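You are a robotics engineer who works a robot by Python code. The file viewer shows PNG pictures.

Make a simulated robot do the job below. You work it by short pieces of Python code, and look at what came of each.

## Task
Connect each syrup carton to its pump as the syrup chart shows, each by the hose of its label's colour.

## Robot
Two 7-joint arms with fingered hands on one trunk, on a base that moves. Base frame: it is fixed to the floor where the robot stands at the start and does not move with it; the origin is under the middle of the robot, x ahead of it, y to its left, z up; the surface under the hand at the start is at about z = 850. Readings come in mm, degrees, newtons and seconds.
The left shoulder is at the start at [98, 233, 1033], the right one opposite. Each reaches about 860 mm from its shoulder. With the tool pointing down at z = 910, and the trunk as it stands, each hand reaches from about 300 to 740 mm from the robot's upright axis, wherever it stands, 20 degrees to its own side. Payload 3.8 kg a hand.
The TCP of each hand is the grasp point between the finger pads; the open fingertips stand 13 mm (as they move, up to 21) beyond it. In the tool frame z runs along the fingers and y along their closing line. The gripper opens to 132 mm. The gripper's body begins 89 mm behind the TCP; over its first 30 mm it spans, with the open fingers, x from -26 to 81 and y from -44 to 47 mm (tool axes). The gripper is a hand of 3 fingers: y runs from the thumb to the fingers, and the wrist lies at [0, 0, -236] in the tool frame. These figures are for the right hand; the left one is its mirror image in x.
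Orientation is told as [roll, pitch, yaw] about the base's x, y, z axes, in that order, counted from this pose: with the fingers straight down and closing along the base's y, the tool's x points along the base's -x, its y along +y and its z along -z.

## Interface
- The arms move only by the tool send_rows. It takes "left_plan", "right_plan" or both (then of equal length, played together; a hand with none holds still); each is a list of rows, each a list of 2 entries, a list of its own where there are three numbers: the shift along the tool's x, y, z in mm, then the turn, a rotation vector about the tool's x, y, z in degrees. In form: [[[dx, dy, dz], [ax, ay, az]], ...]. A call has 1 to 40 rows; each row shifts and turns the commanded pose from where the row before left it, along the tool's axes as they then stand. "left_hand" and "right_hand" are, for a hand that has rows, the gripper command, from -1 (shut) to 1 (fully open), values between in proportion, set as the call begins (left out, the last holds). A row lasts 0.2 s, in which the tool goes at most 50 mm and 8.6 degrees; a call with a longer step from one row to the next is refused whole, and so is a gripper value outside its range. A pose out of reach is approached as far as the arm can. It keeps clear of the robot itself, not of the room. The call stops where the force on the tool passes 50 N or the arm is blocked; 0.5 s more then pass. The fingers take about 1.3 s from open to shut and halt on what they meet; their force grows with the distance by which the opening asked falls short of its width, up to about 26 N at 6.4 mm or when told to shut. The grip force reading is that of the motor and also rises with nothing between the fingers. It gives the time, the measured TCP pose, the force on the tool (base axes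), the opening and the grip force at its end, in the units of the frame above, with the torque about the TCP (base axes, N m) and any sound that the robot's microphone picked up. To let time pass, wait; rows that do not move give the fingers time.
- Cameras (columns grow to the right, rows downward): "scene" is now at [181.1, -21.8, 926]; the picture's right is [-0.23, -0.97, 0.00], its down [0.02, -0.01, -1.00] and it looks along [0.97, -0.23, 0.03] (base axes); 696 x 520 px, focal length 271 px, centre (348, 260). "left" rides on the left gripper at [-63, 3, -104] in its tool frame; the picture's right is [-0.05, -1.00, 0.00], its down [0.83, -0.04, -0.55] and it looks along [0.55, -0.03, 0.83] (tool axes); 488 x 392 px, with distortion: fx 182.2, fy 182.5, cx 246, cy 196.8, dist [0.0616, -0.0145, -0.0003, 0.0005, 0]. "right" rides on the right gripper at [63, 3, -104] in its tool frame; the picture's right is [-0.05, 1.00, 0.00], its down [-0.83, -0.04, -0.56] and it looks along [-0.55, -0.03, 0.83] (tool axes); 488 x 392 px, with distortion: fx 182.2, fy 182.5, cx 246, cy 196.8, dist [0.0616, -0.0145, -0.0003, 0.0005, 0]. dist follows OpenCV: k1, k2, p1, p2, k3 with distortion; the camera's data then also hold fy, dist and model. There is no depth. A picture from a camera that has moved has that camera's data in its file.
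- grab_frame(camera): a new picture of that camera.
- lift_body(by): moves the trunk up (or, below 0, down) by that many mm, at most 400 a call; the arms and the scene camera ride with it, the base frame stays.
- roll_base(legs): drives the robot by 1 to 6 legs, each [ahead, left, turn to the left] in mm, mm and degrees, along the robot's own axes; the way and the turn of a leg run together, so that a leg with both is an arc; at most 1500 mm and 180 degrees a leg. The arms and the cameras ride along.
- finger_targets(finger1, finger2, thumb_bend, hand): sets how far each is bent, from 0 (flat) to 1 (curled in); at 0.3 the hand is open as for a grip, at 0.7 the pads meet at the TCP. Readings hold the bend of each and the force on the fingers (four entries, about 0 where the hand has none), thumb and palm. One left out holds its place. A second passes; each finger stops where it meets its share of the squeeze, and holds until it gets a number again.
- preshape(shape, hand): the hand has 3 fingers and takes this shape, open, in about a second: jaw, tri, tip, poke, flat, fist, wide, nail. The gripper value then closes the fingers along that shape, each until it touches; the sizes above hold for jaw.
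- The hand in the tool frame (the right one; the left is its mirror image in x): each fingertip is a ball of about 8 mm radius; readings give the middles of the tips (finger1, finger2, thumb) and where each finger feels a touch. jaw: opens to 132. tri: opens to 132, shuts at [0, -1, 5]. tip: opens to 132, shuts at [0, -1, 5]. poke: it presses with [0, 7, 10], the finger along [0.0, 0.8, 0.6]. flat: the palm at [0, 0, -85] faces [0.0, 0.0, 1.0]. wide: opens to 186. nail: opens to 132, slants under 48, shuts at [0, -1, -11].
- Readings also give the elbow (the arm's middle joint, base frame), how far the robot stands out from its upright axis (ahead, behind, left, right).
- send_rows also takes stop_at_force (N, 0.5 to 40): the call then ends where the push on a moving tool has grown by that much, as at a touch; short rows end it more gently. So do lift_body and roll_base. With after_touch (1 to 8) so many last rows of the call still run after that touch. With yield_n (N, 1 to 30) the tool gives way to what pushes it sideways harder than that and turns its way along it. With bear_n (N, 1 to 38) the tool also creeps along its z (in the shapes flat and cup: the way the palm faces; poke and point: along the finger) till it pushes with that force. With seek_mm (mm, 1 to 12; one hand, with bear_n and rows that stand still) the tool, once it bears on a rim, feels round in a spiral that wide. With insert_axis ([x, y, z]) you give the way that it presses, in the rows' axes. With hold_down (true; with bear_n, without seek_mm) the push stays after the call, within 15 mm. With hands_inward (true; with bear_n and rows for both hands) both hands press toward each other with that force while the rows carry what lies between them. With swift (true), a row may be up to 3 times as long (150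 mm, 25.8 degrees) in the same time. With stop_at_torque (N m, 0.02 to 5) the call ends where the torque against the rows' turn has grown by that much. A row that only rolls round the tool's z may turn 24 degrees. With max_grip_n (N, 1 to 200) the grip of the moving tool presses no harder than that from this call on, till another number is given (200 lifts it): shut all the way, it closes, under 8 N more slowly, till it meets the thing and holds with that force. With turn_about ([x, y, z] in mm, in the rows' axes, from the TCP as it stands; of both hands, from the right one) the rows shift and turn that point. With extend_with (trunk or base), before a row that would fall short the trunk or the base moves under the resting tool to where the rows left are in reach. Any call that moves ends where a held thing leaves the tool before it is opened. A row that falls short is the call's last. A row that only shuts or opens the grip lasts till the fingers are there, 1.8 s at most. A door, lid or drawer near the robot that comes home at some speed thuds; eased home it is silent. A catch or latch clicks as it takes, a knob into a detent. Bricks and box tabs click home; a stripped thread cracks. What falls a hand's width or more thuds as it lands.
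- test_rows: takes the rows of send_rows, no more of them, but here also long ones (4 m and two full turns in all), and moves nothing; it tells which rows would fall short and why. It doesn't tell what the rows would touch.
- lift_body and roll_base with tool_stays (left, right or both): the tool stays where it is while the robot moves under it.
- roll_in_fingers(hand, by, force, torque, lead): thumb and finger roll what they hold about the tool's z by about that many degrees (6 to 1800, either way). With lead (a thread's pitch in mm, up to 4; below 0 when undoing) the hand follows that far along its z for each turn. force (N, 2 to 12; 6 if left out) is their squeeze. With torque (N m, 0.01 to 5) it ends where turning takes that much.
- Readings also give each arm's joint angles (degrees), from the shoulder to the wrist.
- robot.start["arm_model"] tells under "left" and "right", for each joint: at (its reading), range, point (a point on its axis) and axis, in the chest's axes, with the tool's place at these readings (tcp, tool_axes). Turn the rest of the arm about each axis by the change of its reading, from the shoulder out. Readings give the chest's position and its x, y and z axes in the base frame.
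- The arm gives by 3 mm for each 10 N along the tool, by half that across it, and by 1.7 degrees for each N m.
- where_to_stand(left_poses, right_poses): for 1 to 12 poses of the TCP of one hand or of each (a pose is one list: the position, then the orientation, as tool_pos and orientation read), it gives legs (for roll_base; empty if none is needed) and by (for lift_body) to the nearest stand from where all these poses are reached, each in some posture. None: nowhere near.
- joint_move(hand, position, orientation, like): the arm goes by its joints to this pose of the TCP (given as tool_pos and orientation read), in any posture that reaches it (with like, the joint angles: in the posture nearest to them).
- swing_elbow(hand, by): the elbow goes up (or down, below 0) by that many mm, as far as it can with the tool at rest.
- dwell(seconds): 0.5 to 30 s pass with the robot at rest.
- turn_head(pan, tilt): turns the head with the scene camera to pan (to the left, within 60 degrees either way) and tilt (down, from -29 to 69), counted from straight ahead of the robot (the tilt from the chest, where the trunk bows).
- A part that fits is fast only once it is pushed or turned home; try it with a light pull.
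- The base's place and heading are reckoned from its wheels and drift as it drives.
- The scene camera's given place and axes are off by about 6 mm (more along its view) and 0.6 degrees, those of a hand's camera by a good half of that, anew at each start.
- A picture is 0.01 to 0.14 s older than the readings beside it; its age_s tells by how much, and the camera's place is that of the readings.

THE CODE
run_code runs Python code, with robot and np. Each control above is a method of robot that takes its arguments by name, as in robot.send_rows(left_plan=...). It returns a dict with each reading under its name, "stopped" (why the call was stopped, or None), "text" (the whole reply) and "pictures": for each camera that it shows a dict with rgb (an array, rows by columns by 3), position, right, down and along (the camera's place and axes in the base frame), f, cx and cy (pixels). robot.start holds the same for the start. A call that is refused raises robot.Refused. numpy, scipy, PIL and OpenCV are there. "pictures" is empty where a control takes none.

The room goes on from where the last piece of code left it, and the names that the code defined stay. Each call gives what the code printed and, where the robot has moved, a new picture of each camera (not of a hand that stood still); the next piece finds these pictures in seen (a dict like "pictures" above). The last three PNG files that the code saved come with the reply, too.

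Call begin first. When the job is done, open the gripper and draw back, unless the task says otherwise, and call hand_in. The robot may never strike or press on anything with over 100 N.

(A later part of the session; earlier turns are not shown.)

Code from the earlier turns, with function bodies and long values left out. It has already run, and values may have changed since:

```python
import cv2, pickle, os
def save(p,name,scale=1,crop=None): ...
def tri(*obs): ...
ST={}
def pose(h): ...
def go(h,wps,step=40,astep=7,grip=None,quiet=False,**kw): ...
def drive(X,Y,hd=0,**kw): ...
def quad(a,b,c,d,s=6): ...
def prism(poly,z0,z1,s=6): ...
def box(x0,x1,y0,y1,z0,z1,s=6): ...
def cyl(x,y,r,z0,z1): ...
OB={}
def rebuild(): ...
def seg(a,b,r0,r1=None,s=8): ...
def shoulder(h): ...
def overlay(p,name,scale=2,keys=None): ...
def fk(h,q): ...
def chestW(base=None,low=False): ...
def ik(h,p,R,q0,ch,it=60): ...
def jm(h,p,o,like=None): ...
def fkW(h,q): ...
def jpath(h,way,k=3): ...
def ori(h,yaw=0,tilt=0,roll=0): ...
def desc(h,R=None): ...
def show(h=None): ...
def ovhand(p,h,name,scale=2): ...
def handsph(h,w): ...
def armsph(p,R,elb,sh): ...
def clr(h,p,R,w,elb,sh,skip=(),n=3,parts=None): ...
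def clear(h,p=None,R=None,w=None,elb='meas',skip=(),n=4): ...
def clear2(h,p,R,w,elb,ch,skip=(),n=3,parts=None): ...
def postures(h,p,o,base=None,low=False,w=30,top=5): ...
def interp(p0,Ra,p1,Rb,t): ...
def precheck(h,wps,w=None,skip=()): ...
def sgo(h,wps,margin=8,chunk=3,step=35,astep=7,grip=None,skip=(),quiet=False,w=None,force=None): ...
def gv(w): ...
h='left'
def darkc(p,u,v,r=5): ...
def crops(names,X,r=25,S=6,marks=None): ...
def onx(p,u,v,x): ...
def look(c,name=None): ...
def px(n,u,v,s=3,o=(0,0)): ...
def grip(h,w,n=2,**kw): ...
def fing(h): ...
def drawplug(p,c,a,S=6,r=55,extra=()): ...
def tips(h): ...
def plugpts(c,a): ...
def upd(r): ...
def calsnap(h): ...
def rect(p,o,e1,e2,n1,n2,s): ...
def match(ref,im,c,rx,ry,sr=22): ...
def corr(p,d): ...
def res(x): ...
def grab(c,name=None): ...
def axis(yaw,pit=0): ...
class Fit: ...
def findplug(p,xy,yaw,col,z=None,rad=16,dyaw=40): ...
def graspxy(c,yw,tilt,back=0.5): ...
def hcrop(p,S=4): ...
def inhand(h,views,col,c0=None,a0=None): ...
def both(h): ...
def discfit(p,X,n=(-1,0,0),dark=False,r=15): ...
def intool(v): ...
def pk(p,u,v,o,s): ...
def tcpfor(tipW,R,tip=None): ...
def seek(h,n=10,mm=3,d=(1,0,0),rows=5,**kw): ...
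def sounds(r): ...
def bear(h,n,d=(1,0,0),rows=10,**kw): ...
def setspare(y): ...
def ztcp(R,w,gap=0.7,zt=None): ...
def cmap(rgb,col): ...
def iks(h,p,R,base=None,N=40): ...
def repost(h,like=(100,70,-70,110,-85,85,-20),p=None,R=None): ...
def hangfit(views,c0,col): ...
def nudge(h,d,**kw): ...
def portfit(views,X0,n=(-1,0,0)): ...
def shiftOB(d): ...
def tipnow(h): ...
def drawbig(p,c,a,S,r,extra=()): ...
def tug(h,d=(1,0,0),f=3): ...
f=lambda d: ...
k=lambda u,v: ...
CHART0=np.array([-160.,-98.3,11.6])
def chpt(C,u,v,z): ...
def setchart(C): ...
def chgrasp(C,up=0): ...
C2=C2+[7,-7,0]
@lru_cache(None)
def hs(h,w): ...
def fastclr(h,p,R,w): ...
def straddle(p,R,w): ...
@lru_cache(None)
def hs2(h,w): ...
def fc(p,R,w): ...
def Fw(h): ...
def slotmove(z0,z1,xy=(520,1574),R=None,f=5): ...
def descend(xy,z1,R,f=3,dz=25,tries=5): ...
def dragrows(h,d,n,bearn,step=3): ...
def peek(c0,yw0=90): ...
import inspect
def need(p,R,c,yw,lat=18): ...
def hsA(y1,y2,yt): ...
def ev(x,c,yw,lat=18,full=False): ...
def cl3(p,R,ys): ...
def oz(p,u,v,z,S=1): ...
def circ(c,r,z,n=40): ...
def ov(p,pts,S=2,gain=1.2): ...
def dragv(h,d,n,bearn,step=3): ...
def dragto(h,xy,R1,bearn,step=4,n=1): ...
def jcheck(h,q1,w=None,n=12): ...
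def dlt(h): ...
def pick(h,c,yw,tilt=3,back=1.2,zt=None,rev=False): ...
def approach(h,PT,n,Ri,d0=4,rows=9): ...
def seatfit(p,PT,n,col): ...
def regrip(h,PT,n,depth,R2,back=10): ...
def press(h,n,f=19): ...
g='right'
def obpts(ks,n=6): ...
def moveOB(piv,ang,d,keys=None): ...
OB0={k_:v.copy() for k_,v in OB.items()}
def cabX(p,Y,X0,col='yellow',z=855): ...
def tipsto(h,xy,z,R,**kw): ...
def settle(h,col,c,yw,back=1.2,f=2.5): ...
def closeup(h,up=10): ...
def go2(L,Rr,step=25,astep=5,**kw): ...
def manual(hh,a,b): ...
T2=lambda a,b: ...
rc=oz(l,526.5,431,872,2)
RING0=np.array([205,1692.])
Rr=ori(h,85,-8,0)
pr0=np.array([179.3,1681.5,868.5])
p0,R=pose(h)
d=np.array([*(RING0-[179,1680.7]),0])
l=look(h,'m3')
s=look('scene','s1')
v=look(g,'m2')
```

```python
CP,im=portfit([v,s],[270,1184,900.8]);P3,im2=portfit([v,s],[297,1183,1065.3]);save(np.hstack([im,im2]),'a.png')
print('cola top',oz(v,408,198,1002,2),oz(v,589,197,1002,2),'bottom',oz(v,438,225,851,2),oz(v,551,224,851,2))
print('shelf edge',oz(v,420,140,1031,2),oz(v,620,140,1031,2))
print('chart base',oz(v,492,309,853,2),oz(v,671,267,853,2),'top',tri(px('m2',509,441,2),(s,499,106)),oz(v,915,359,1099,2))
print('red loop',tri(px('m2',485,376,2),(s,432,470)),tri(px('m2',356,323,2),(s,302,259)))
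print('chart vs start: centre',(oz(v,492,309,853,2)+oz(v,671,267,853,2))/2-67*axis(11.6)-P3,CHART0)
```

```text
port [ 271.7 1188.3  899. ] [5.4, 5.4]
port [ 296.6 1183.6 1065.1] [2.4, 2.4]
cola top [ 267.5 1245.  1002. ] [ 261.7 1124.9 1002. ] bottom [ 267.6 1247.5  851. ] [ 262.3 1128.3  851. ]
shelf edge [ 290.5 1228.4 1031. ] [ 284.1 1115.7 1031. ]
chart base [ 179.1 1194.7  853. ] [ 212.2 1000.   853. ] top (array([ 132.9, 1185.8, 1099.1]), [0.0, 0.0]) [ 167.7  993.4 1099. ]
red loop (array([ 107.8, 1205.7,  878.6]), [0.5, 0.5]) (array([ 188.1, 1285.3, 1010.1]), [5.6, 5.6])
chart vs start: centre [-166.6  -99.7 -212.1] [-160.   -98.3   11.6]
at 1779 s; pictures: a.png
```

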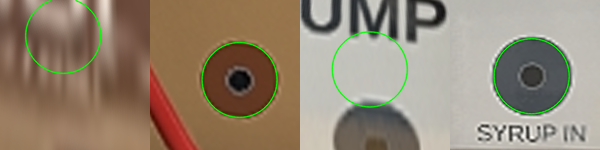

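```python
print(OB['cola'].min(0),OB['shelf'].min(0),OB['pump3'].min(0),OB['cherry'].min(0))
OB['cola']=OB['cola']+[265-OB['cola'][:,0].min(),1126-OB['cola'][:,1].min(),0];OB['shelf']=OB['shelf']+[288-OB['shelf'][:,0].min(),0,0];setchart([130,1084,11.6])
for k_ in('pump3','pump4'): OB[k_]=OB[k_]+[292-OB[k_][:,0].min(),0,0]
rebuild();OB1={k_:v_.copy() for k_,v_ in OB.items()}
assert sgo(g,[([220,1110,1290],ori(g,12,45,0))],margin=8,w=100,grip=gv(44),chunk=4)
upd(robot.turn_head(pan=0,tilt=10))
drive(-270,1270,0);drive(-270,590,0)
pl=look('left','m1');pr=look('right','m2');show(h);show(g)
save(cv2.resize(pl['rgb'],None,fx=2,fy=2,interpolation=cv2.INTER_CUBIC),'a.png');save(cv2.resize(pr['rgb'],None,fx=2,fy=2,interpolation=cv2.INTER_CUBIC),'b.png')
```

```text
[ 277.9 1128.3  852. ] [302.4 960.7 851. ] [ 300.9 1131.8 1029. ] [ 109.4 1282.7  852. ]
right pos [ 220.  1109.7 1290.3] yaw/tilt/roll [11.9 45.2  0.2] F [-0.5  0.6  0.6] w 44.0 gf 0.0 elb [   2.  796. 1358.] q [136.  98. -77. 133. -80.  87. -23.]
    clear [(145, 'fing', 'pump4'), (159, 'fing', 'pump3'), (183, 'fing', 'chart')]
base [-271.3 1266.3    0.2] None
base [-271.7  586.2    0. ] None
left pos [ 168.2  864.4 1248.4] yaw/tilt/roll [-0.8 39.9 -0.2] F [-0.3 -0.2 -0.3] w 43.4 gf 0.0 elb [-158. 1097. 1358.] q [133.  95. -90. 124. -85.  78. -33.]
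    clear [(159, 'fing', 'chart'), (187, 'fing', 'pump4'), (195, 'fing', 'spare')]
right pos [  97.1  335.1 1289.9] yaw/tilt/roll [-0.8 45.   0.2] F [0.1 1.1 0.3] w 43.9 gf 0.0 elb [-180.   75. 1362.] q [136.  97. -77. 133. -80.  87. -23.]
    clear [(178, 'fing', 'spare'), (277, 'body', 'spare'), (281, 'cam', 'spare')]
at 1792 s; pictures: scene, right, left, a.png, b.png
```

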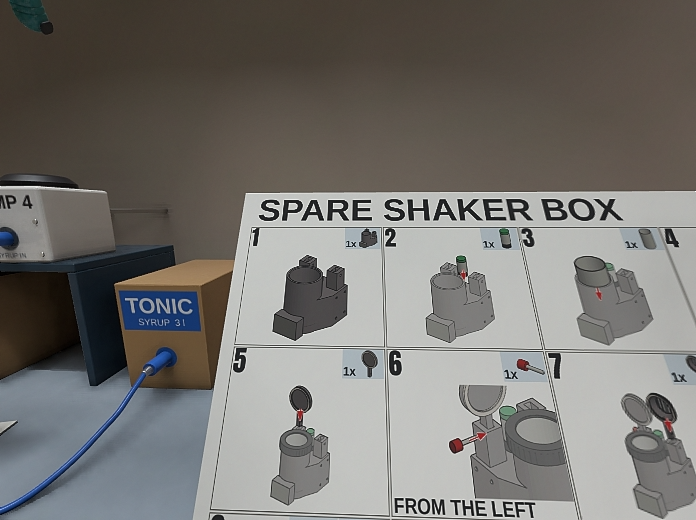

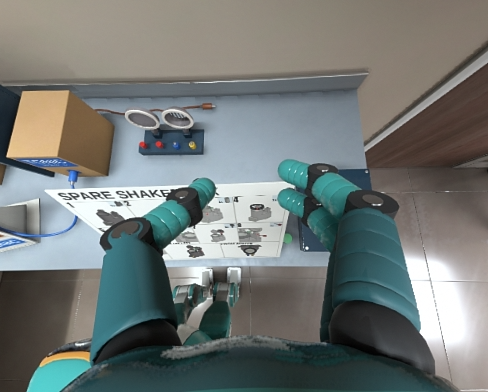

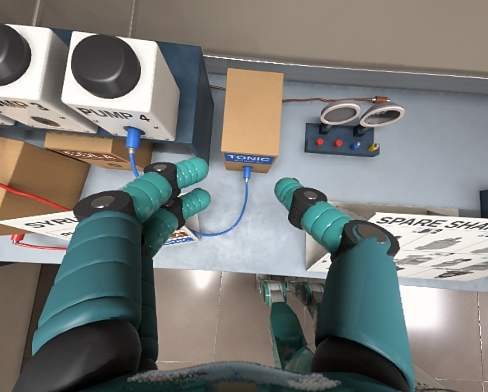

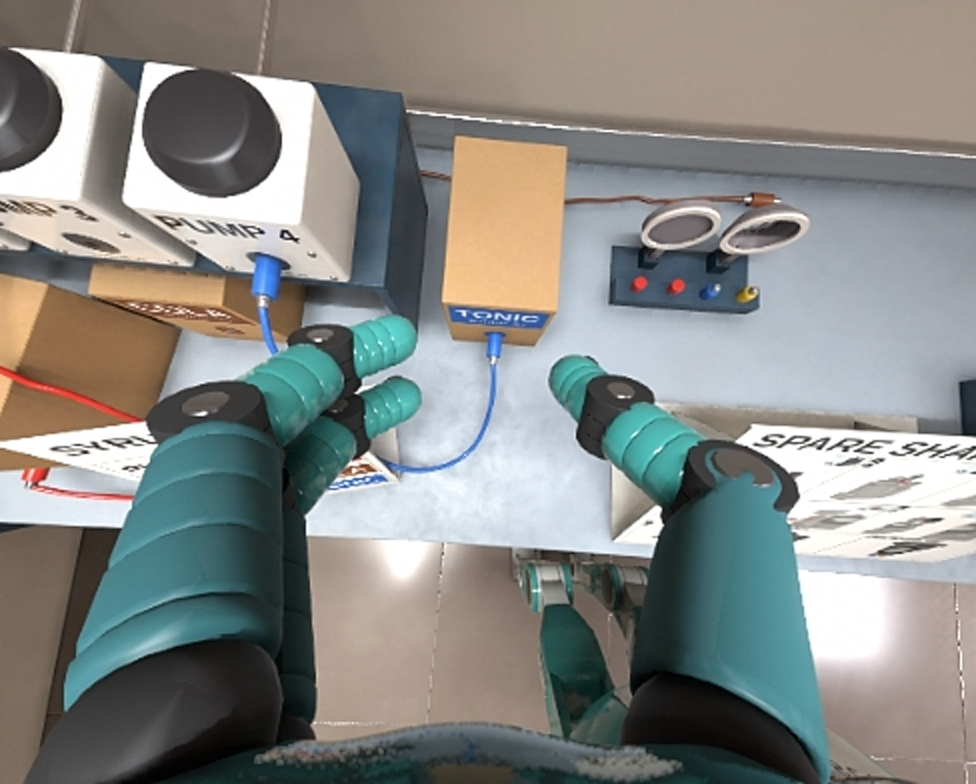

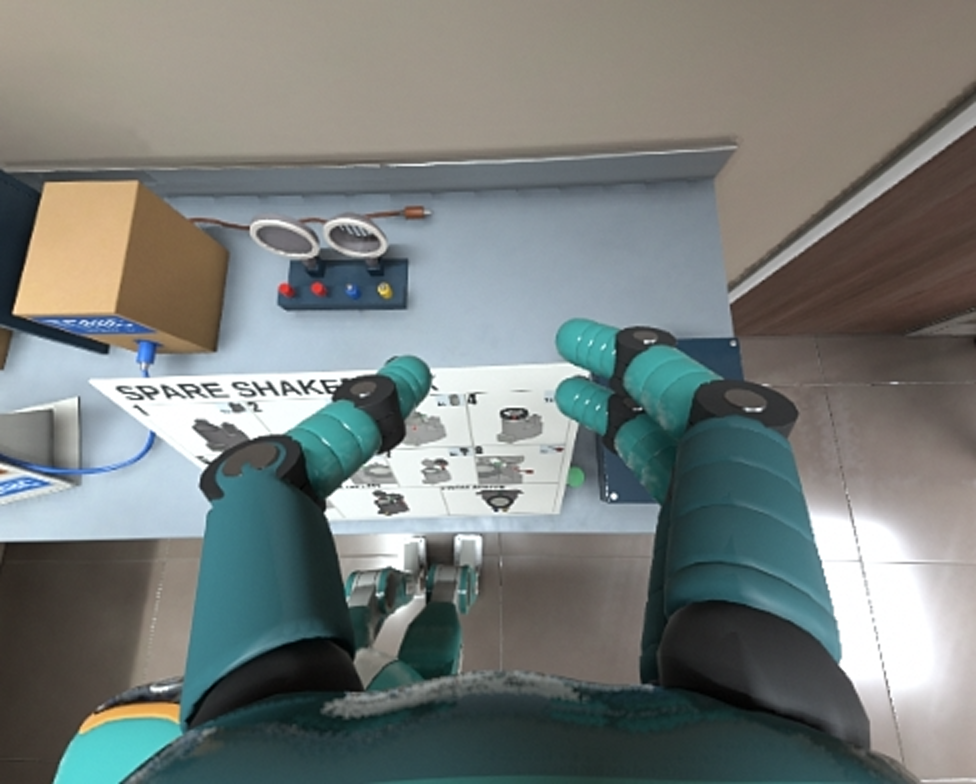

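```python
print('edge',oz(pl,440,541,851,2),oz(pl,640,555,851,2),oz(pr,450,534,851,2),oz(pr,150,538,851,2))
print('plug',tri(px('m1',762,199,2),px('m2',415,212,2)),'chart TL',tri(px('m1',752,425,2),px('m2',89,379,2)))
e=np.mean([oz(pl,640,555,851,2)[0],oz(pr,150,538,851,2)[0]]);print(e)
drive(e-192,590,0)
assert sgo(g,[([400,430,1170],ori(g,0,22,0))],margin=15,w=100,grip=gv(100),chunk=4)
pr=look('right','m2');pl=look('left','m1')
save(cv2.resize(pr['rgb'],None,fx=2,fy=2,interpolation=cv2.INTER_CUBIC),'b.png')
```

```text
edge [  5.6 913.6 851. ] [ -3.7 642.3 851. ] [-21.1 424.  851. ] [ -0.3 857.7 851. ]
plug (array([506. , 466.6, 860. ]), [3.2, 3.2]) chart TL (array([ 162.5,  678.4, 1114.9]), [1.2, 1.2])
-2.0
base [-190.1  591.3   -0.2] None
right pos [ 397.3  431.1 1168.7] yaw/tilt/roll [ 0.2 21.9  0.1] F [ 0.3 -0.  -0.1] w 100.1 gf 0.0 elb [  92.  231. 1351.] q [116.  54. -88.  78. -81.  80. -42.]
    clear [(166, 'fing', 'rack'), (181, 'cam', 'wall'), (188, 'cam', 'spare')]
at 1798 s; pictures: scene, right, left, b.png
```

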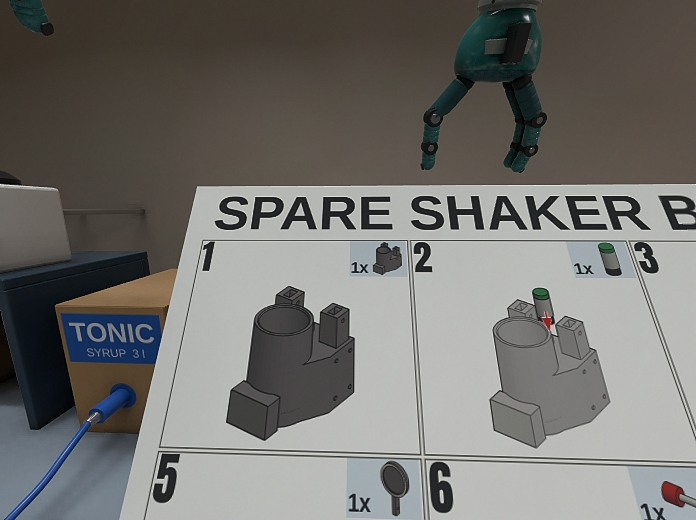

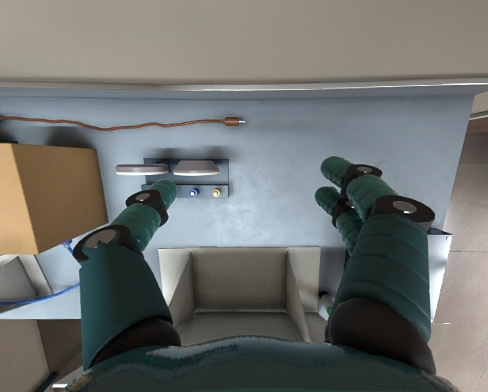

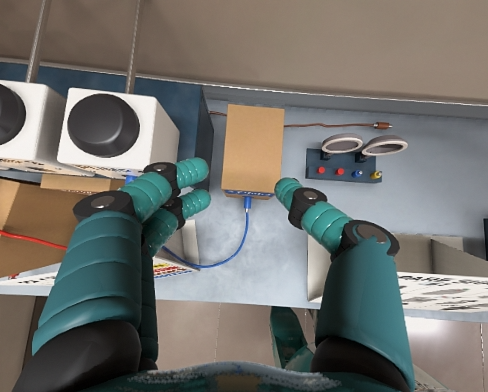

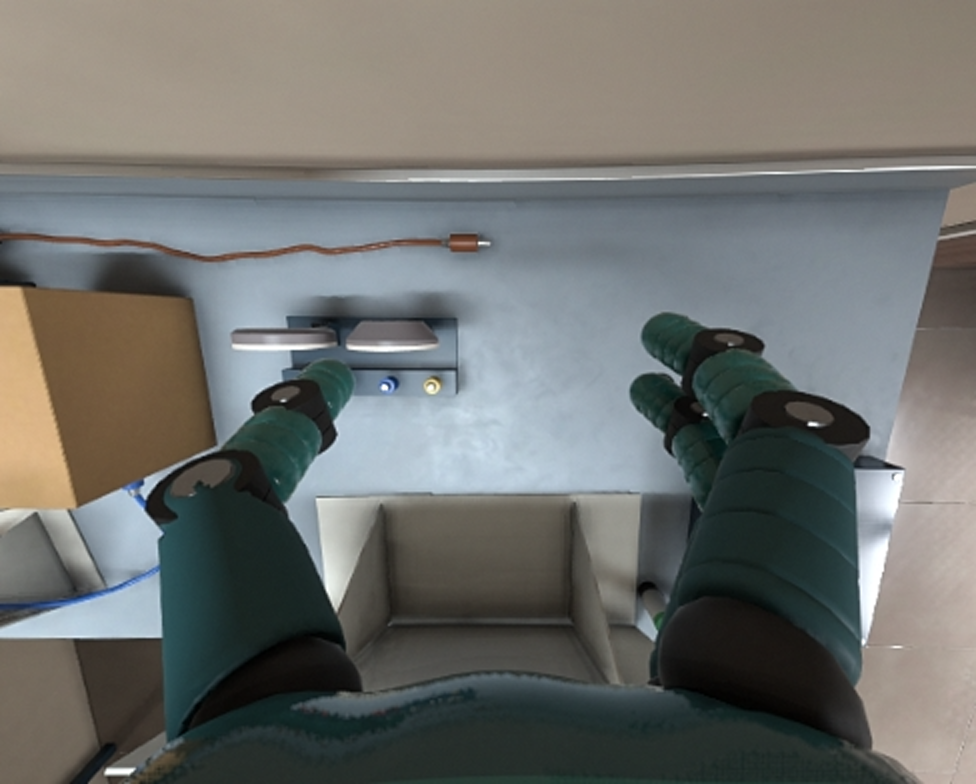

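```python
BA,bA=findplug(pr,oz(pr,464,242,860,2)[:2],-92,'brown',rad=4,dyaw=10)
cab=np.array([oz(pr,u,v,854.5,2) for u,v in((440,242),(410,242),(375,245),(340,250))]);print(cab)
print('rack',oz(pr,457,319,865,2),oz(pr,457,392,875,2),oz(pr,287,317,865,2),'chart base',oz(pr,317,497,853,2),oz(pr,640,493,853,2),'tonic',oz(pr,23,287,1002,2),'ledge',oz(pr,500,201,851,2),oz(pr,800,197,851,2))
for k_ in OB0: OB[k_]=OB0[k_].copy()
moveOB((430,700),-1.5,(-12,-12));moveOB((0,0),0,(-8,0),['wall','lip'])
save(ov(pr,obpts(['rack','spare'],4)),'a.png')
ch=chestW();q0=[95,46,-105,75,-101,45,61]
for yw_,tl,rl in((-90,-15,30),(-90,-25,30),(-90,-20,35),(-90,-25,38),(-75,-25,35),(-90,-10,28)):
    R=ori(g,yw_,tl,rl);pp=np.array([cab[0,0]+3,505,866])-R@np.array([12,1.5,4])
    q,e,ok=ik(g,pp,R,q0,ch);S=hs(g,-16);print(yw_,tl,rl,ok,q.round(),e.round(),clear2(g,pp,R,-16,e,ch,n=4),((S[:,:3]@R.T+pp)[:,2]-S[:,3]).min().round(1))
```

```text
plug [502.3 465.8 860. ] yaw -86.8 score -15
[[505.6 492.3 854.5]
 [506.9 525.7 854.5]
 [505.4 565.1 854.5]
 [501.6 604.7 854.5]]
rack [421.5 477.8 865. ] [338.8 482.1 875. ] [431. 670. 865.] chart base [203.8 674.4 853. ] [194.6 260.4 853. ] tonic [ 455.4  780.2 1002. ] ledge [544.3 423.8 851. ] [526.7 110.3 851. ]
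-90 -15 30 True [ 88.  30. -94.  51. -86.  37.  37.] [ 148.  311. 1166.] [(3, 'body', 'rack'), (6, 'upper', 'spare'), (9, 'fore', 'spare'), (12, 'fing', 'rack')] 857.9
-90 -25 30 True [ 83.  33. -87.  49. -73.  35.  18.] [ 141.  289. 1147.] [(-13, 'upper', 'spare'), (-11, 'fore', 'spare'), (16, 'fing', 'rack'), (18, 'body', 'rack')] 857.3
-90 -20 35 True [ 87.  35. -94.  57. -88.  29.  38.] [ 142.  284. 1163.] [(3, 'fore', 'spare'), (3, 'upper', 'spare'), (4, 'body', 'rack'), (7, 'fing', 'rack')] 855.4
-90 -25 38 True [ 85.  37. -94.  59. -83.  22.  30.] [ 138.  268. 1156.] [(-5, 'fore', 'spare'), (-3, 'upper', 'spare'), (6, 'cam', 'rack'), (9, 'fing', 'rack')] 853.6
-75 -25 35 True [ 79.  32. -78.  42. -62.  41. -14.] [ 137.  288. 1125.] [(-33, 'upper', 'spare'), (-32, 'fore', 'spare'), (20, 'fing', 'rack'), (28, 'cam', 'rack')] 855.0
-90 -10 28 True [ 90.  26. -96.  46. -86.  42.  39.] [ 151.  334. 1169.] [(0, 'body', 'rack'), (9, 'upper', 'spare'), (12, 'fore', 'spare'), (14, 'fing', 'rack')] 857.8
at 1798 s; pictures: a.png
```

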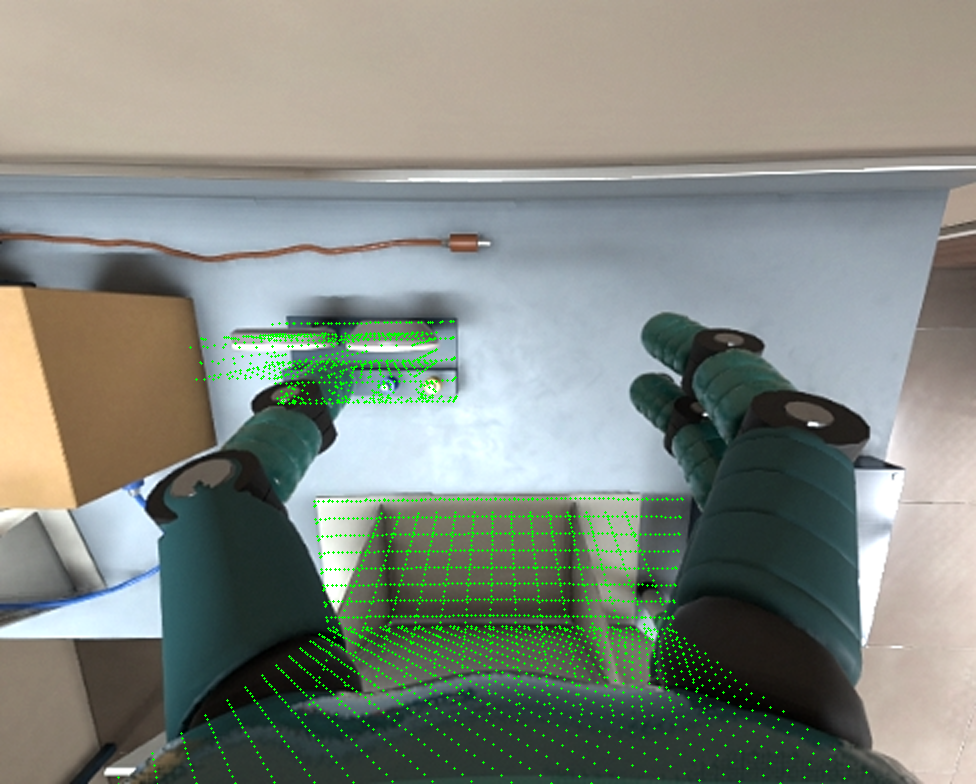

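```python
OB['pin']=cyl(66,243,12,851,950);rebuild()
ch=chestW((-195,640,25))
for yw_,tl,rl in((-90,-15,20),(-90,-20,22),(-90,-12,16),(-90,-20,28),(-80,-20,20)):
    R=ori(g,yw_,tl,rl);pp=np.array([cab[0,0]+2,503,866])-R@np.array([12,1.5,4])
    for q0 in([110,60,-110,85,-80,50,40],[95,60,-95,85,-80,50,40]):
        q,e,ok=ik(g,pp,R,q0,ch);S=hs(g,-16);print(yw_,tl,rl,ok,q.round(),e.round(),clear2(g,pp,R,-16,e,ch,n=4))
```

```text
-90 -15 20 True [  92.   74. -113.   80.  -73.   32.   41.] [ 220.  303. 1242.] [(18, 'body', 'rack'), (22, 'fing', 'lip'), (24, 'fing', 'rack'), (32, 'fing', 'wall')]
-90 -15 20 True [ 84.  75. -99.  80. -80.  37.  44.] [ 216.  289. 1221.] [(18, 'body', 'rack'), (22, 'fing', 'lip'), (24, 'fing', 'rack'), (32, 'fing', 'wall')]
-90 -20 22 True [  89.   76. -110.   82.  -68.   27.   34.] [ 213.  287. 1237.] [(20, 'body', 'rack'), (22, 'fing', 'rack'), (24, 'fing', 'lip'), (34, 'fing', 'wall')]
-90 -20 22 True [ 81.  78. -97.  82. -76.  32.  38.] [ 208.  274. 1216.] [(20, 'body', 'rack'), (22, 'fing', 'rack'), (24, 'fing', 'lip'), (34, 'fing', 'wall')]
-90 -12 16 True [  92.   71. -112.   76.  -69.   39.   39.] [ 226.  318. 1239.] [(18, 'fing', 'lip'), (23, 'body', 'rack'), (27, 'fing', 'wall'), (30, 'fing', 'rack')]
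-90 -12 16 True [ 85.  72. -99.  76. -77.  44.  42.] [ 223.  304. 1219.] [(18, 'fing', 'lip'), (23, 'body', 'rack'), (27, 'fing', 'wall'), (30, 'fing', 'rack')]
-90 -20 28 True [  92.   78. -116.   87.  -84.   19.   49.] [ 210.  284. 1245.] [(12, 'body', 'rack'), (15, 'fing', 'rack'), (22, 'cam', 'rack'), (30, 'fing', 'lip')]
-90 -20 28 True [  82.   79. -101.   88.  -91.   25.   50.] [ 203.  267. 1223.] [(12, 'body', 'rack'), (15, 'fing', 'rack'), (22, 'cam', 'rack'), (30, 'fing', 'lip')]
-80 -20 20 True [  85.   75. -104.   75.  -54.   35.   11.] [ 215.  288. 1223.] [(21, 'fing', 'lip'), (31, 'fing', 'rack'), (31, 'fing', 'wall'), (33, 'body', 'rack')]
-80 -20 20 True [ 77.  76. -92.  75. -63.  39.  15.] [ 210.  277. 1204.] [(21, 'fing', 'lip'), (31, 'fing', 'rack'), (31, 'fing', 'wall'), (33, 'body', 'rack')]
at 1798 s; pictures: none, as the robot has not moved
```

```python
print('ledge top',oz(pr,500,176,908,2),oz(pr,500,168,908,2),oz(pr,300,175,908,2))
assert sgo(g,[([330,420,1230],ori(g,-10,25,0))],margin=15,w=100,chunk=4,quiet=True)
assert sgo(h,[([150,850,1300],ori(h,0,45,0))],margin=15,w=44,chunk=4,quiet=True)
drive(-197,640,25,tool_stays='right');show(g);show(h)
assert sgo(g,[([440,470,1100],ori(g,-50,5,10)),([488,490,1030],ori(g,-88,-5,14))],margin=10,w=100,grip=gv(70),chunk=4)
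pr=look(g,'m2');save(cv2.resize(pr['rgb'],None,fx=2,fy=2,interpolation=cv2.INTER_CUBIC),'b.png')
```

```text
ledge top [549.1 423.6 908. ] [555.6 423.3 908. ] [557.5 610.6 908. ]
base [-198.4  642.9   25. ] None
right pos [ 328.9  418.4 1230.4] yaw/tilt/roll [-10.1  24.6   0.1] F [-0.6  0.6 -0.7] w 100.1 gf 0.2 elb [  95.  197. 1331.] q [126. 103. -86. 113. -82. 102. -21.]
    clear [(157, 'upper', 'spare'), (180, 'fore', 'spare'), (188, 'fing', 'spare')]
left pos [   0.7 1018.1 1304.8] yaw/tilt/roll [25.2 45.4 -0.3] F [-0.2  0.8 -0.2] w 43.4 gf 0.0 elb [-352. 1142. 1360.] q [143. 100. -78. 134. -76.  90. -24.]
    clear [(241, 'fing', 'chart'), (307, 'fing', 'pump4'), (338, 'fing', 'pump3')]
right pos [ 487.5  488.9 1029.6] yaw/tilt/roll [-88.1  -5.   14.2] F [-0.8 -0.7 -0.8] w 69.4 gf 0.0 elb [ 196.  288. 1289.] q [100.  80. -96.  80. -78.  68.  42.]
    clear [(29, 'fing', 'wall'), (35, 'fing', 'rack'), (65, 'body', 'wall')]
at 1812 s; pictures: scene, right, left, b.png
```

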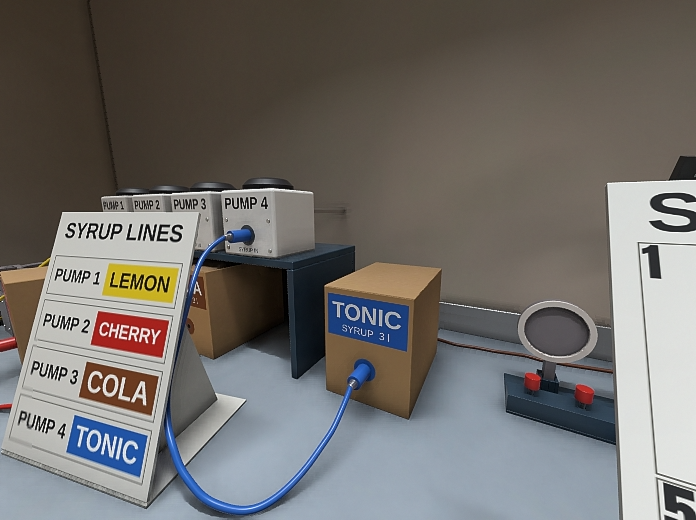

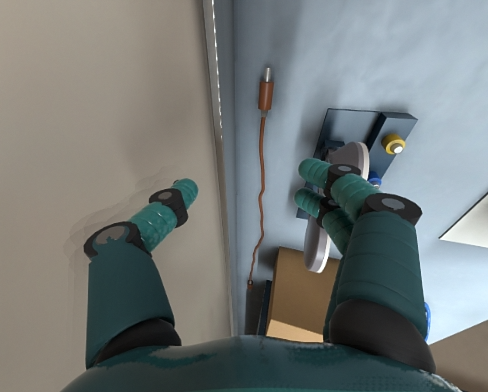

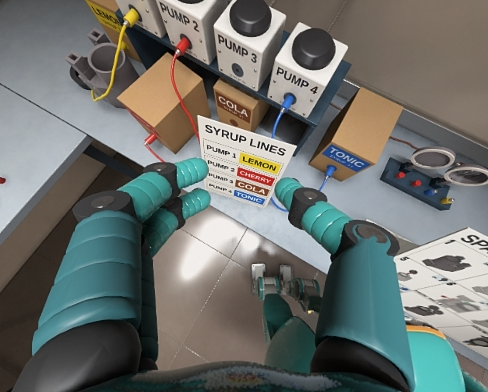

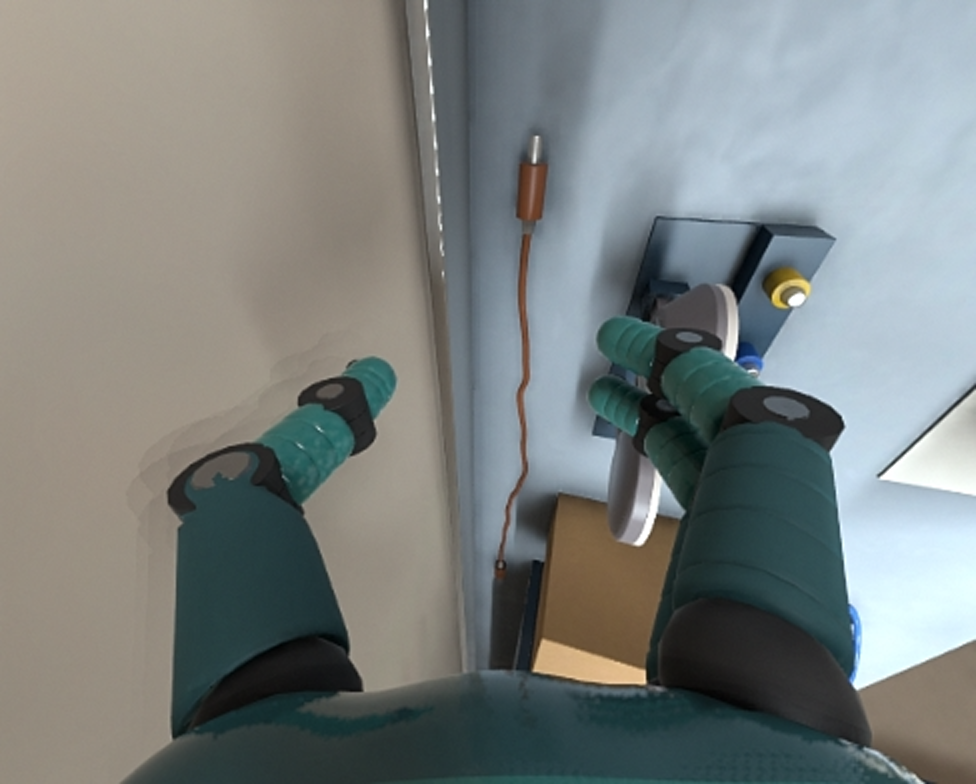

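```python
BA,bA=findplug(pr,oz(pr,532,191,860,2)[:2],-92,'brown',rad=4,dyaw=10)
cab=np.array([oz(pr,u,v,z,2) for u,v,z in((527,236,859),(523,270,856),(522,300,854.5),(526,340,854.5))]);print(cab)
print('ledge foot',oz(pr,469,150,851,2),oz(pr,470,300,851,2),'top',oz(pr,436,150,908,2),oz(pr,447,300,908,2),'rack corner',oz(pr,657,218,860,2),'ring',oz(pr,712,284,950,2))
print(OB['lip'][abs(OB['lip'][:,1]-500)<10].min(0),OB['rack'].max(0),OB['rack'].min(0))
Rp=ori(g,-92,-6,14);Yp=BA[1]+25+27;Xp=np.interp(Yp,cab[:,1],cab[:,0]);pp=np.array([Xp+1,Yp,866])-Rp@np.array([12,1.5,4]);print(pp,precheck(g,[(pp+[-3,-10,120],Rp),(pp,Rp)],-16))
```

```text
plug [505.5 466.1 860. ] yaw -90.3 score 67
[[506.7 492.  859. ]
 [509.2 516.9 856. ]
 [509.4 541.3 854.5]
 [504.7 577.3 854.5]]
ledge foot [548.2 444.3 851. ] [554.1 546.9 851. ] top [548.8 438.4 908. ] [551.8 521.1 908. ] rack corner [425.6 478.3 860. ] ring [409.5 482.8 950. ]
[555.  495.3 851. ] [424.5 688.8 992. ] [329.2 484.5 851. ]
[510.8 529.6 871.4] ([((26, 'fing', 'wall'), [97.0, 72.0, -97.0, 73.0, -77.0, 64.0, 46.0]), ((13, 'fing', 'lip'), [86.0, 65.0, -99.0, 69.0, -80.0, 52.0, 47.0])], 0)
at 1812 s; pictures: none, as the robot has not moved
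```

```python
moveOB((0,0),0,(-4,0),['wall','lip']);moveOB((0,0),0,(3,-6),['rack'])
Rp=ori(g,-92,-6,16);pp=np.array([Xp,Yp,866])-Rp@np.array([12,1.5,4])
grip(g,0,n=7,max_grip_n=25)
assert sgo(g,[(pp+[-3,-10,120],Rp),(pp+[0,0,50],Rp)],margin=6,w=-16,chunk=4)
r=go(g,[(pp+[0,0,16],Rp)],step=4,stop_at_force=3);upd(robot.dwell(seconds=.5))
p=look(g,'m1');print(tips(g));save(ov(p,[[*t[:2],855.5] for t in tips(g)],3)[200:800,450:1050],'a.png');print([(Y,cabX(p,Y,508,z=z)) for Y,z in((497,858.5),(505,857.5),(512,856.5))])
```

```text
right pos [509.9 530.6 921.6] yaw/tilt/roll [-92.5  -6.3  16. ] F [ 0.1 -0.8  0.5] w 0.1 gf 24.5 elb [ 225.  329. 1244.] q [  92.   69. -100.   75.  -82.   54.   51.]
    clear [(19, 'fing', 'wall'), (27, 'fing', 'lip'), (29, 'fing', 'rack')]
right pos [508.5 529.6 888.3] yaw/tilt/roll [-91.8  -6.3  15.9] F [-0.1 -0.3 -0.4] w 0.1 gf 25.2 elb [ 227.  331. 1227.] q [  88.   68. -100.   74.  -83.   51.   50.]
    clear [(19, 'body', 'rack'), (19, 'fing', 'lip'), (20, 'fing', 'wall')]
[[506.8 518.3 882.9]
 [508.  541.9 885.4]
 [509.1 530.2 885.8]]
[(497, (np.float64(506.6504660989304), np.float32(30.625))), (505, (np.float64(507.18329322897614), np.float32(24.0))), (512, (np.float64(507.7038984950368), np.float32(22.797852)))]
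at 1825 s; pictures: scene, right, a.png
```

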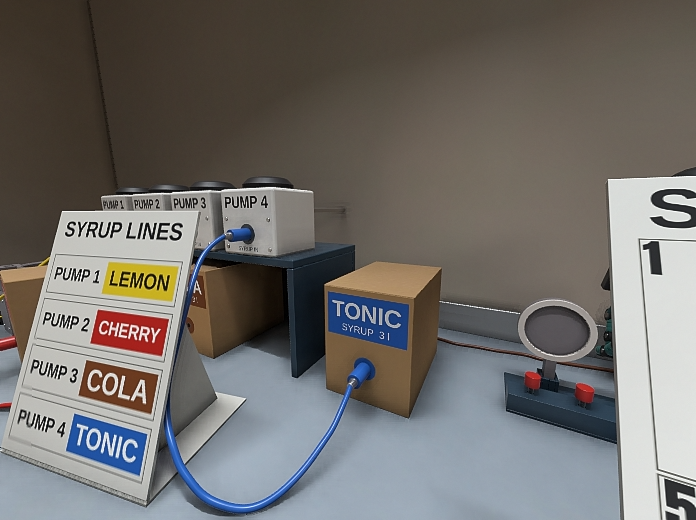

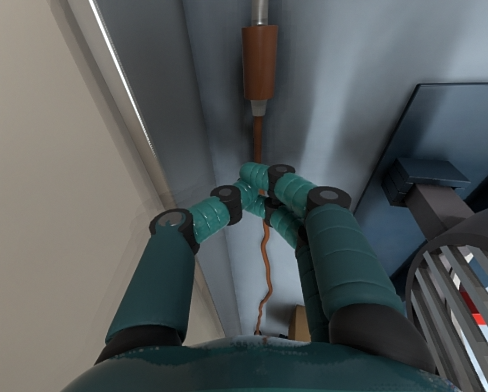

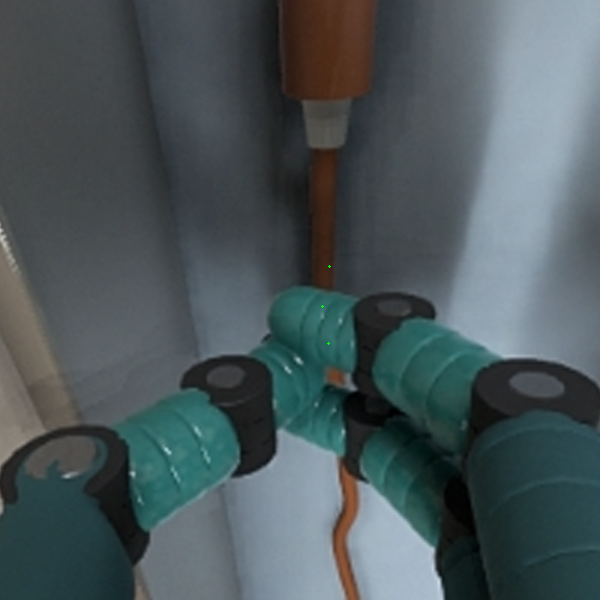

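```python
import inspect
g='right';h='left'
show()
p=look(g,'m1');s=grab('scene','m2')
print(tips(g))
```

```text
left pos [   0.7 1018.1 1304.9] yaw/tilt/roll [25.3 45.4 -0.1] F [ 0.8  0.  -0.1] w 43.4 gf 0.0 elb [-350. 1144. 1360.] q [143. 100. -78. 134. -76.  90. -24.]
    clear [(241, 'fing', 'chart'), (307, 'fing', 'pump4'), (338, 'fing', 'pump3')]
right pos [508.5 529.7 888.1] yaw/tilt/roll [-91.8  -6.3  15.9] F [-0.6 -0.7 -1.1] w 0.1 gf 25.0 elb [ 227.  331. 1227.] q [  88.   68. -100.   74.  -83.   51.   50.]
    clear [(19, 'body', 'rack'), (19, 'fing', 'lip'), (20, 'fing', 'wall')]
[[506.7 518.2 882.9]
 [508.  541.8 885.4]
 [509.1 530.1 885.8]]
at 1829 s; pictures: scene
```

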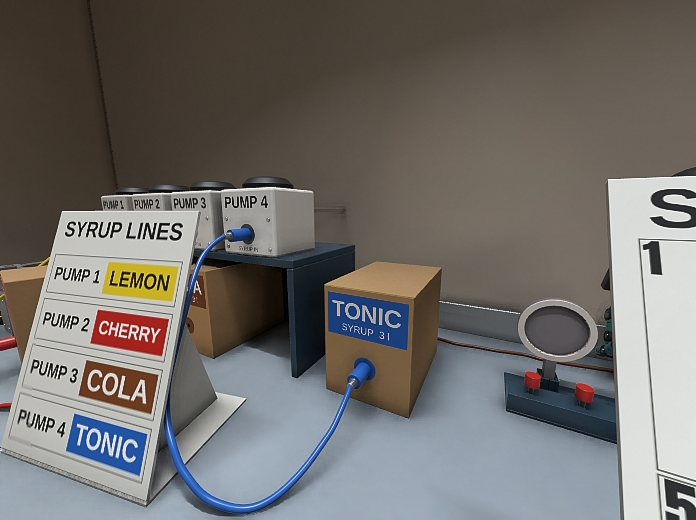

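```python
p=look(g,'m1');save(p,'m1.png',2)
for Y in (480,500,518,530,542,560,600): print(Y,cabX(p,Y,508,'brown'))
print(OB.keys())
for k in ['rack','lip','wall']: print(k,OB[k])
```

```text
480 (np.float64(505.4531573166142), np.float32(34.5))
500 (np.float64(507.6197463029169), np.float32(27.96875))
518 (np.float64(508.32971103460164), np.float32(23.28125))
530 (np.float64(0.0), np.float32(0.0))
542 (np.float64(0.0), np.float32(0.0))
560 (np.float64(0.0), np.float32(0.0))
600 (np.float64(503.1515126866165), np.float32(64.67969))
dict_keys(['wall', 'lip', 'shelf', 'pump1', 'pipe1', 'pump2', 'pipe2', 'pump3', 'pipe3', 'pump4', 'pipe4', 'tonic', 'lemon', 'cola', 'cherry', 'chart', 'spare', 'stand', 'rack', 'cast', 'ring', 'side', 'glass', 'pin'])
rack [[332.2 480.9 878. ]
 [338.2 480.7 878. ]
 [344.2 480.5 878. ]
 ...
 [379.9 508.4 992. ]
 [379.8 502.  992. ]
 [379.6 495.6 992. ]]
lip [[ 537.6  -16.7  908. ]
 [ 548.6  -17.   908. ]
 [ 537.8   -8.7  908. ]
 ...
 [ 574.4 1388.8  908. ]
 [ 574.3 1385.8  908. ]
 [ 574.2 1382.8  908. ]]
wall [[ 547.4 -217.   854. ]
 [ 547.6 -207.   854. ]
 [ 547.9 -197.   854. ]
 ...
 [ 600.9 1826.3 1150. ]
 [ 600.9 1829.3 1150. ]
 [ 601.  1832.3 1150. ]]
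at 1832 s; pictures: scene, m1.png
```

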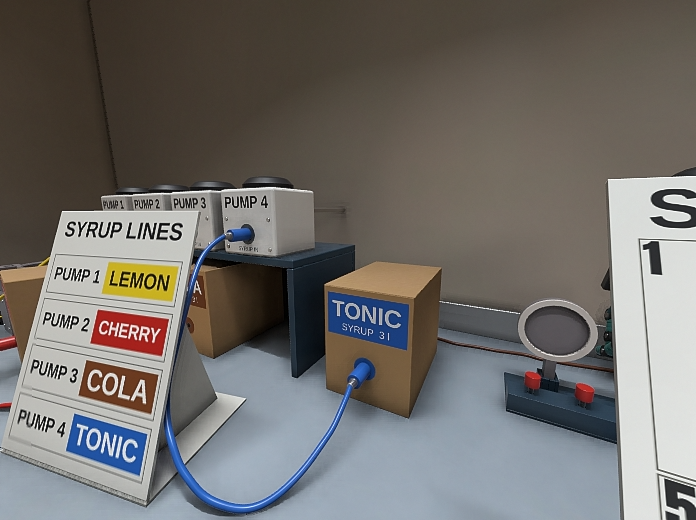

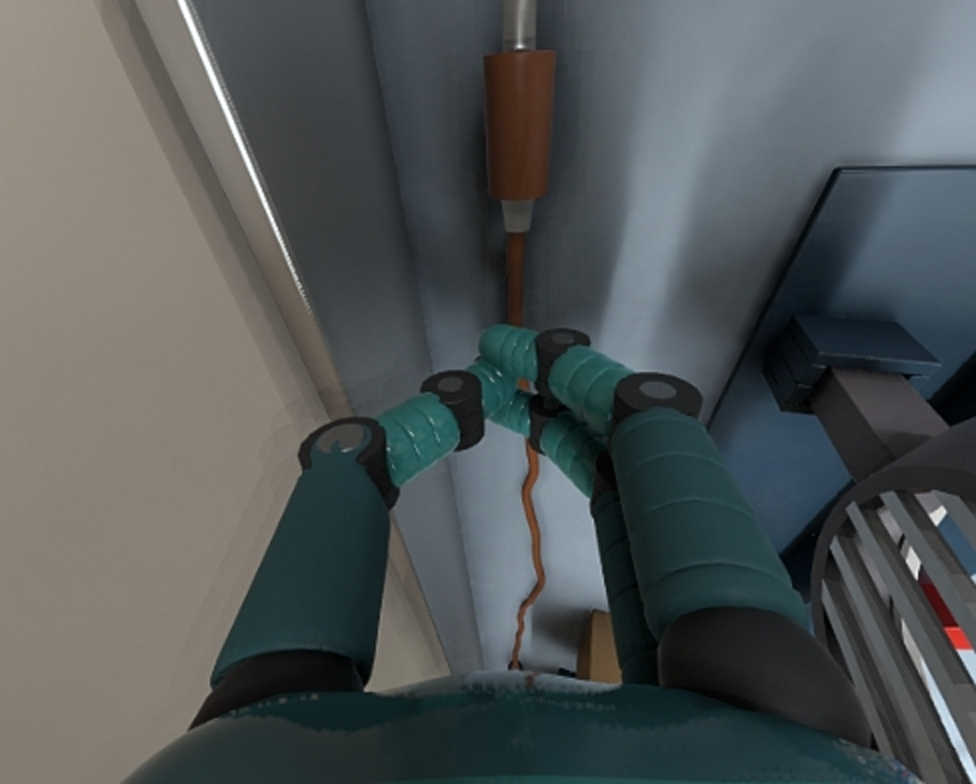

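```python
p0,R=pose(g)
go(g,[(p0+[2.5,0,-12],R)],step=4,quiet=True);print(tips(g),Fw(g))
r=go(g,[(p0+[2.5,0,-24],R)],step=1.2,stop_at_force=2.2,quiet=True);print(r['stopped'],tips(g),Fw(g));fing(g)
p=look(g,'m1');save(p,'m1.png',2)
```

```text
[[508.3 517.7 870.1]
 [509.6 541.3 872.6]
 [510.7 529.6 873. ]] [-0.   0.5 -0.1]
stopped in row 9 (right hand): the force on the tool changed by as much as was asked; the commanded pose now lies on the row's line, as far along as the tool got [[509.7 518.8 864.5]
 [510.9 542.3 867. ]
 [510.9 529.6 867.2]] [ 0.2 -0.3  0.4]
 w 0.1 gf 25.2 ff [0.0, 0.0, 0.1, 0.1, 0.0, 0.0] tips [[11.9, 2.7, 3.3], [-11.8, 1.6, 3.7], [0.8, 1.1, 2.2]] touch None
at 1839 s; pictures: scene, right, m1.png
```

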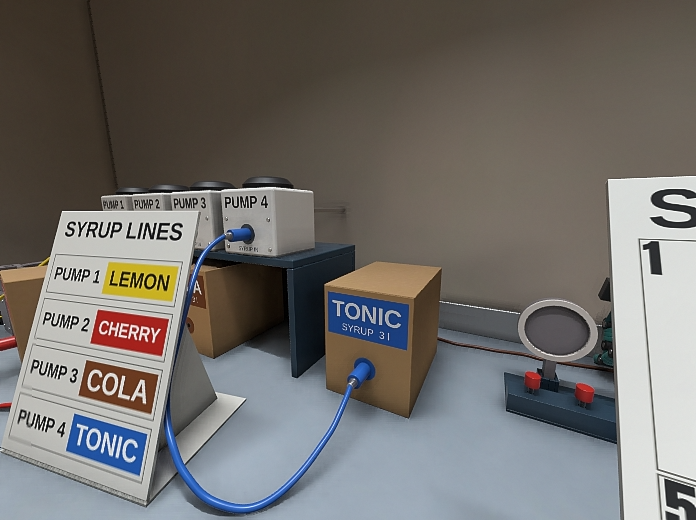

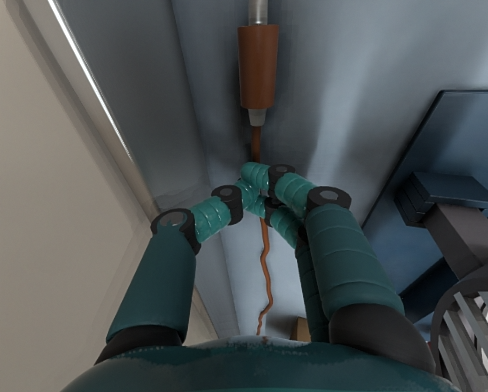

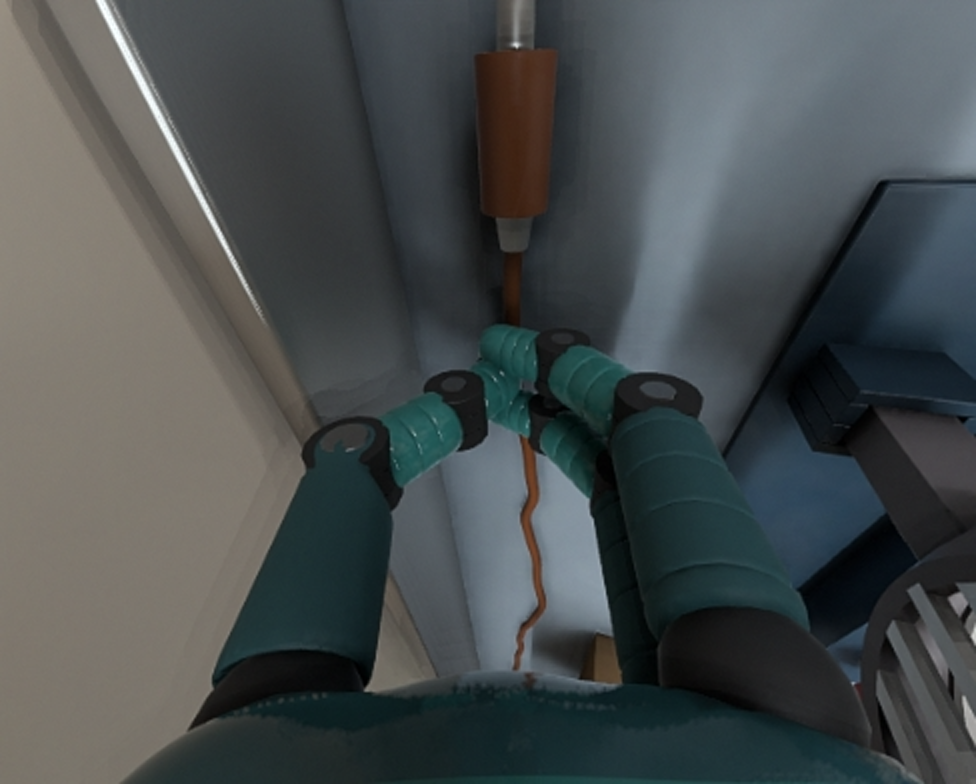

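```python
r=dragv(g,[-2,-30,0],6,2.5);print(tips(g))
p=look(g,'m1');save(p,'m1.png',2)
```

```text
[509.5 499.3 866.6] [-0.6  1.   1.7] None
 w 0.1 gf 25.0 ff [0.0, 0.0, 0.0, 0.0, 0.1, 0.0] tips [[11.9, 2.7, 3.3], [-12.6, 1.4, 3.8], [-0.4, 0.7, 1.3]] touch None
[[507.8 487.9 861.4]
 [509.3 512.3 863.9]
 [509.2 499.9 865.2]]
at 1847 s; pictures: scene, right, m1.png
```

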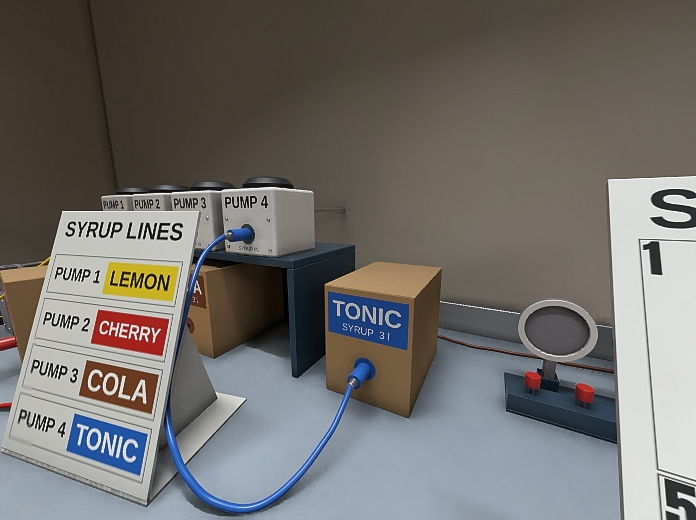

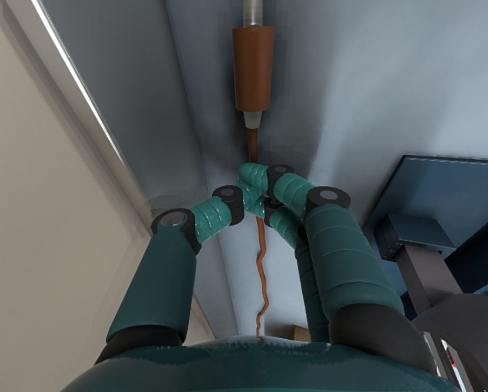

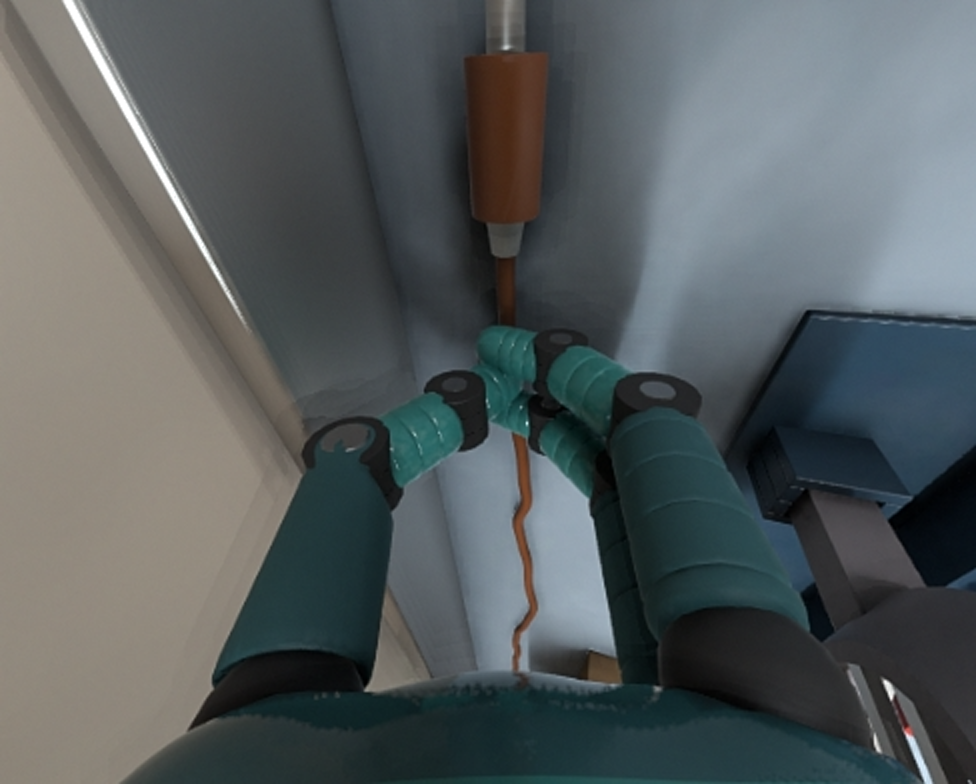

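```python
W=[((502,430,866),ori(g,-93,-6,15)),((480,350,866),ori(g,-100,-6,12)),((430,270,866),ori(g,-108,-6,9)),((370,200,866),ori(g,-115,-6,6))]
precheck(g,W)
```

```text
at 1847 s; pictures: none, as the robot has not moved
```

```python
res=precheck(g,W,skip=('bench',))
for x in res[0]: print(x)
print(res[1])
```

```text
((8, 'fing', 'lip'), [82.0, 77.0, -99.0, 75.0, -79.0, 47.0, 41.0])
((15, 'fing', 'lip'), [79.0, 85.0, -99.0, 76.0, -74.0, 48.0, 38.0])
((39, 'fing', 'lip'), [75.0, 96.0, -101.0, 82.0, -70.0, 47.0, 38.0])
((60, 'fing', 'stand'), [71.0, 106.0, -103.0, 86.0, -65.0, 46.0, 34.0])
0
at 1847 s; pictures: none, as the robot has not moved
```

```python
r=dragto(g,(501,430),ori(g,-93,-6,15),2.5,step=4)
if tips(g)[0,2]>860 and not r['stopped']:
    r=dragto(g,(480,350),ori(g,-100,-6,12),2.5,step=4)
p=look(g,'m1');save(p,'m1.png',2);show(g)
```

```text
[500.7 431.7 867.2] [-0.3  0.7  2.2] None [862.5 864.4 865.8]
[478.3 349.9 868.4] [0.5 1.2 1.8] None [863.7 865.7 867. ]
right pos [478.3 349.9 868.4] yaw/tilt/roll [-100.3   -6.    12.2] F [1.  0.6 2. ] w 0.1 gf 25.1 elb [ 175.  238. 1230.] q [ 78.  86. -98.  77. -75.  48.  38.]
    clear [(30, 'fing', 'lip'), (43, 'fing', 'wall'), (65, 'body', 'wall')]
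at 1860 s; pictures: scene, right, m1.png
```

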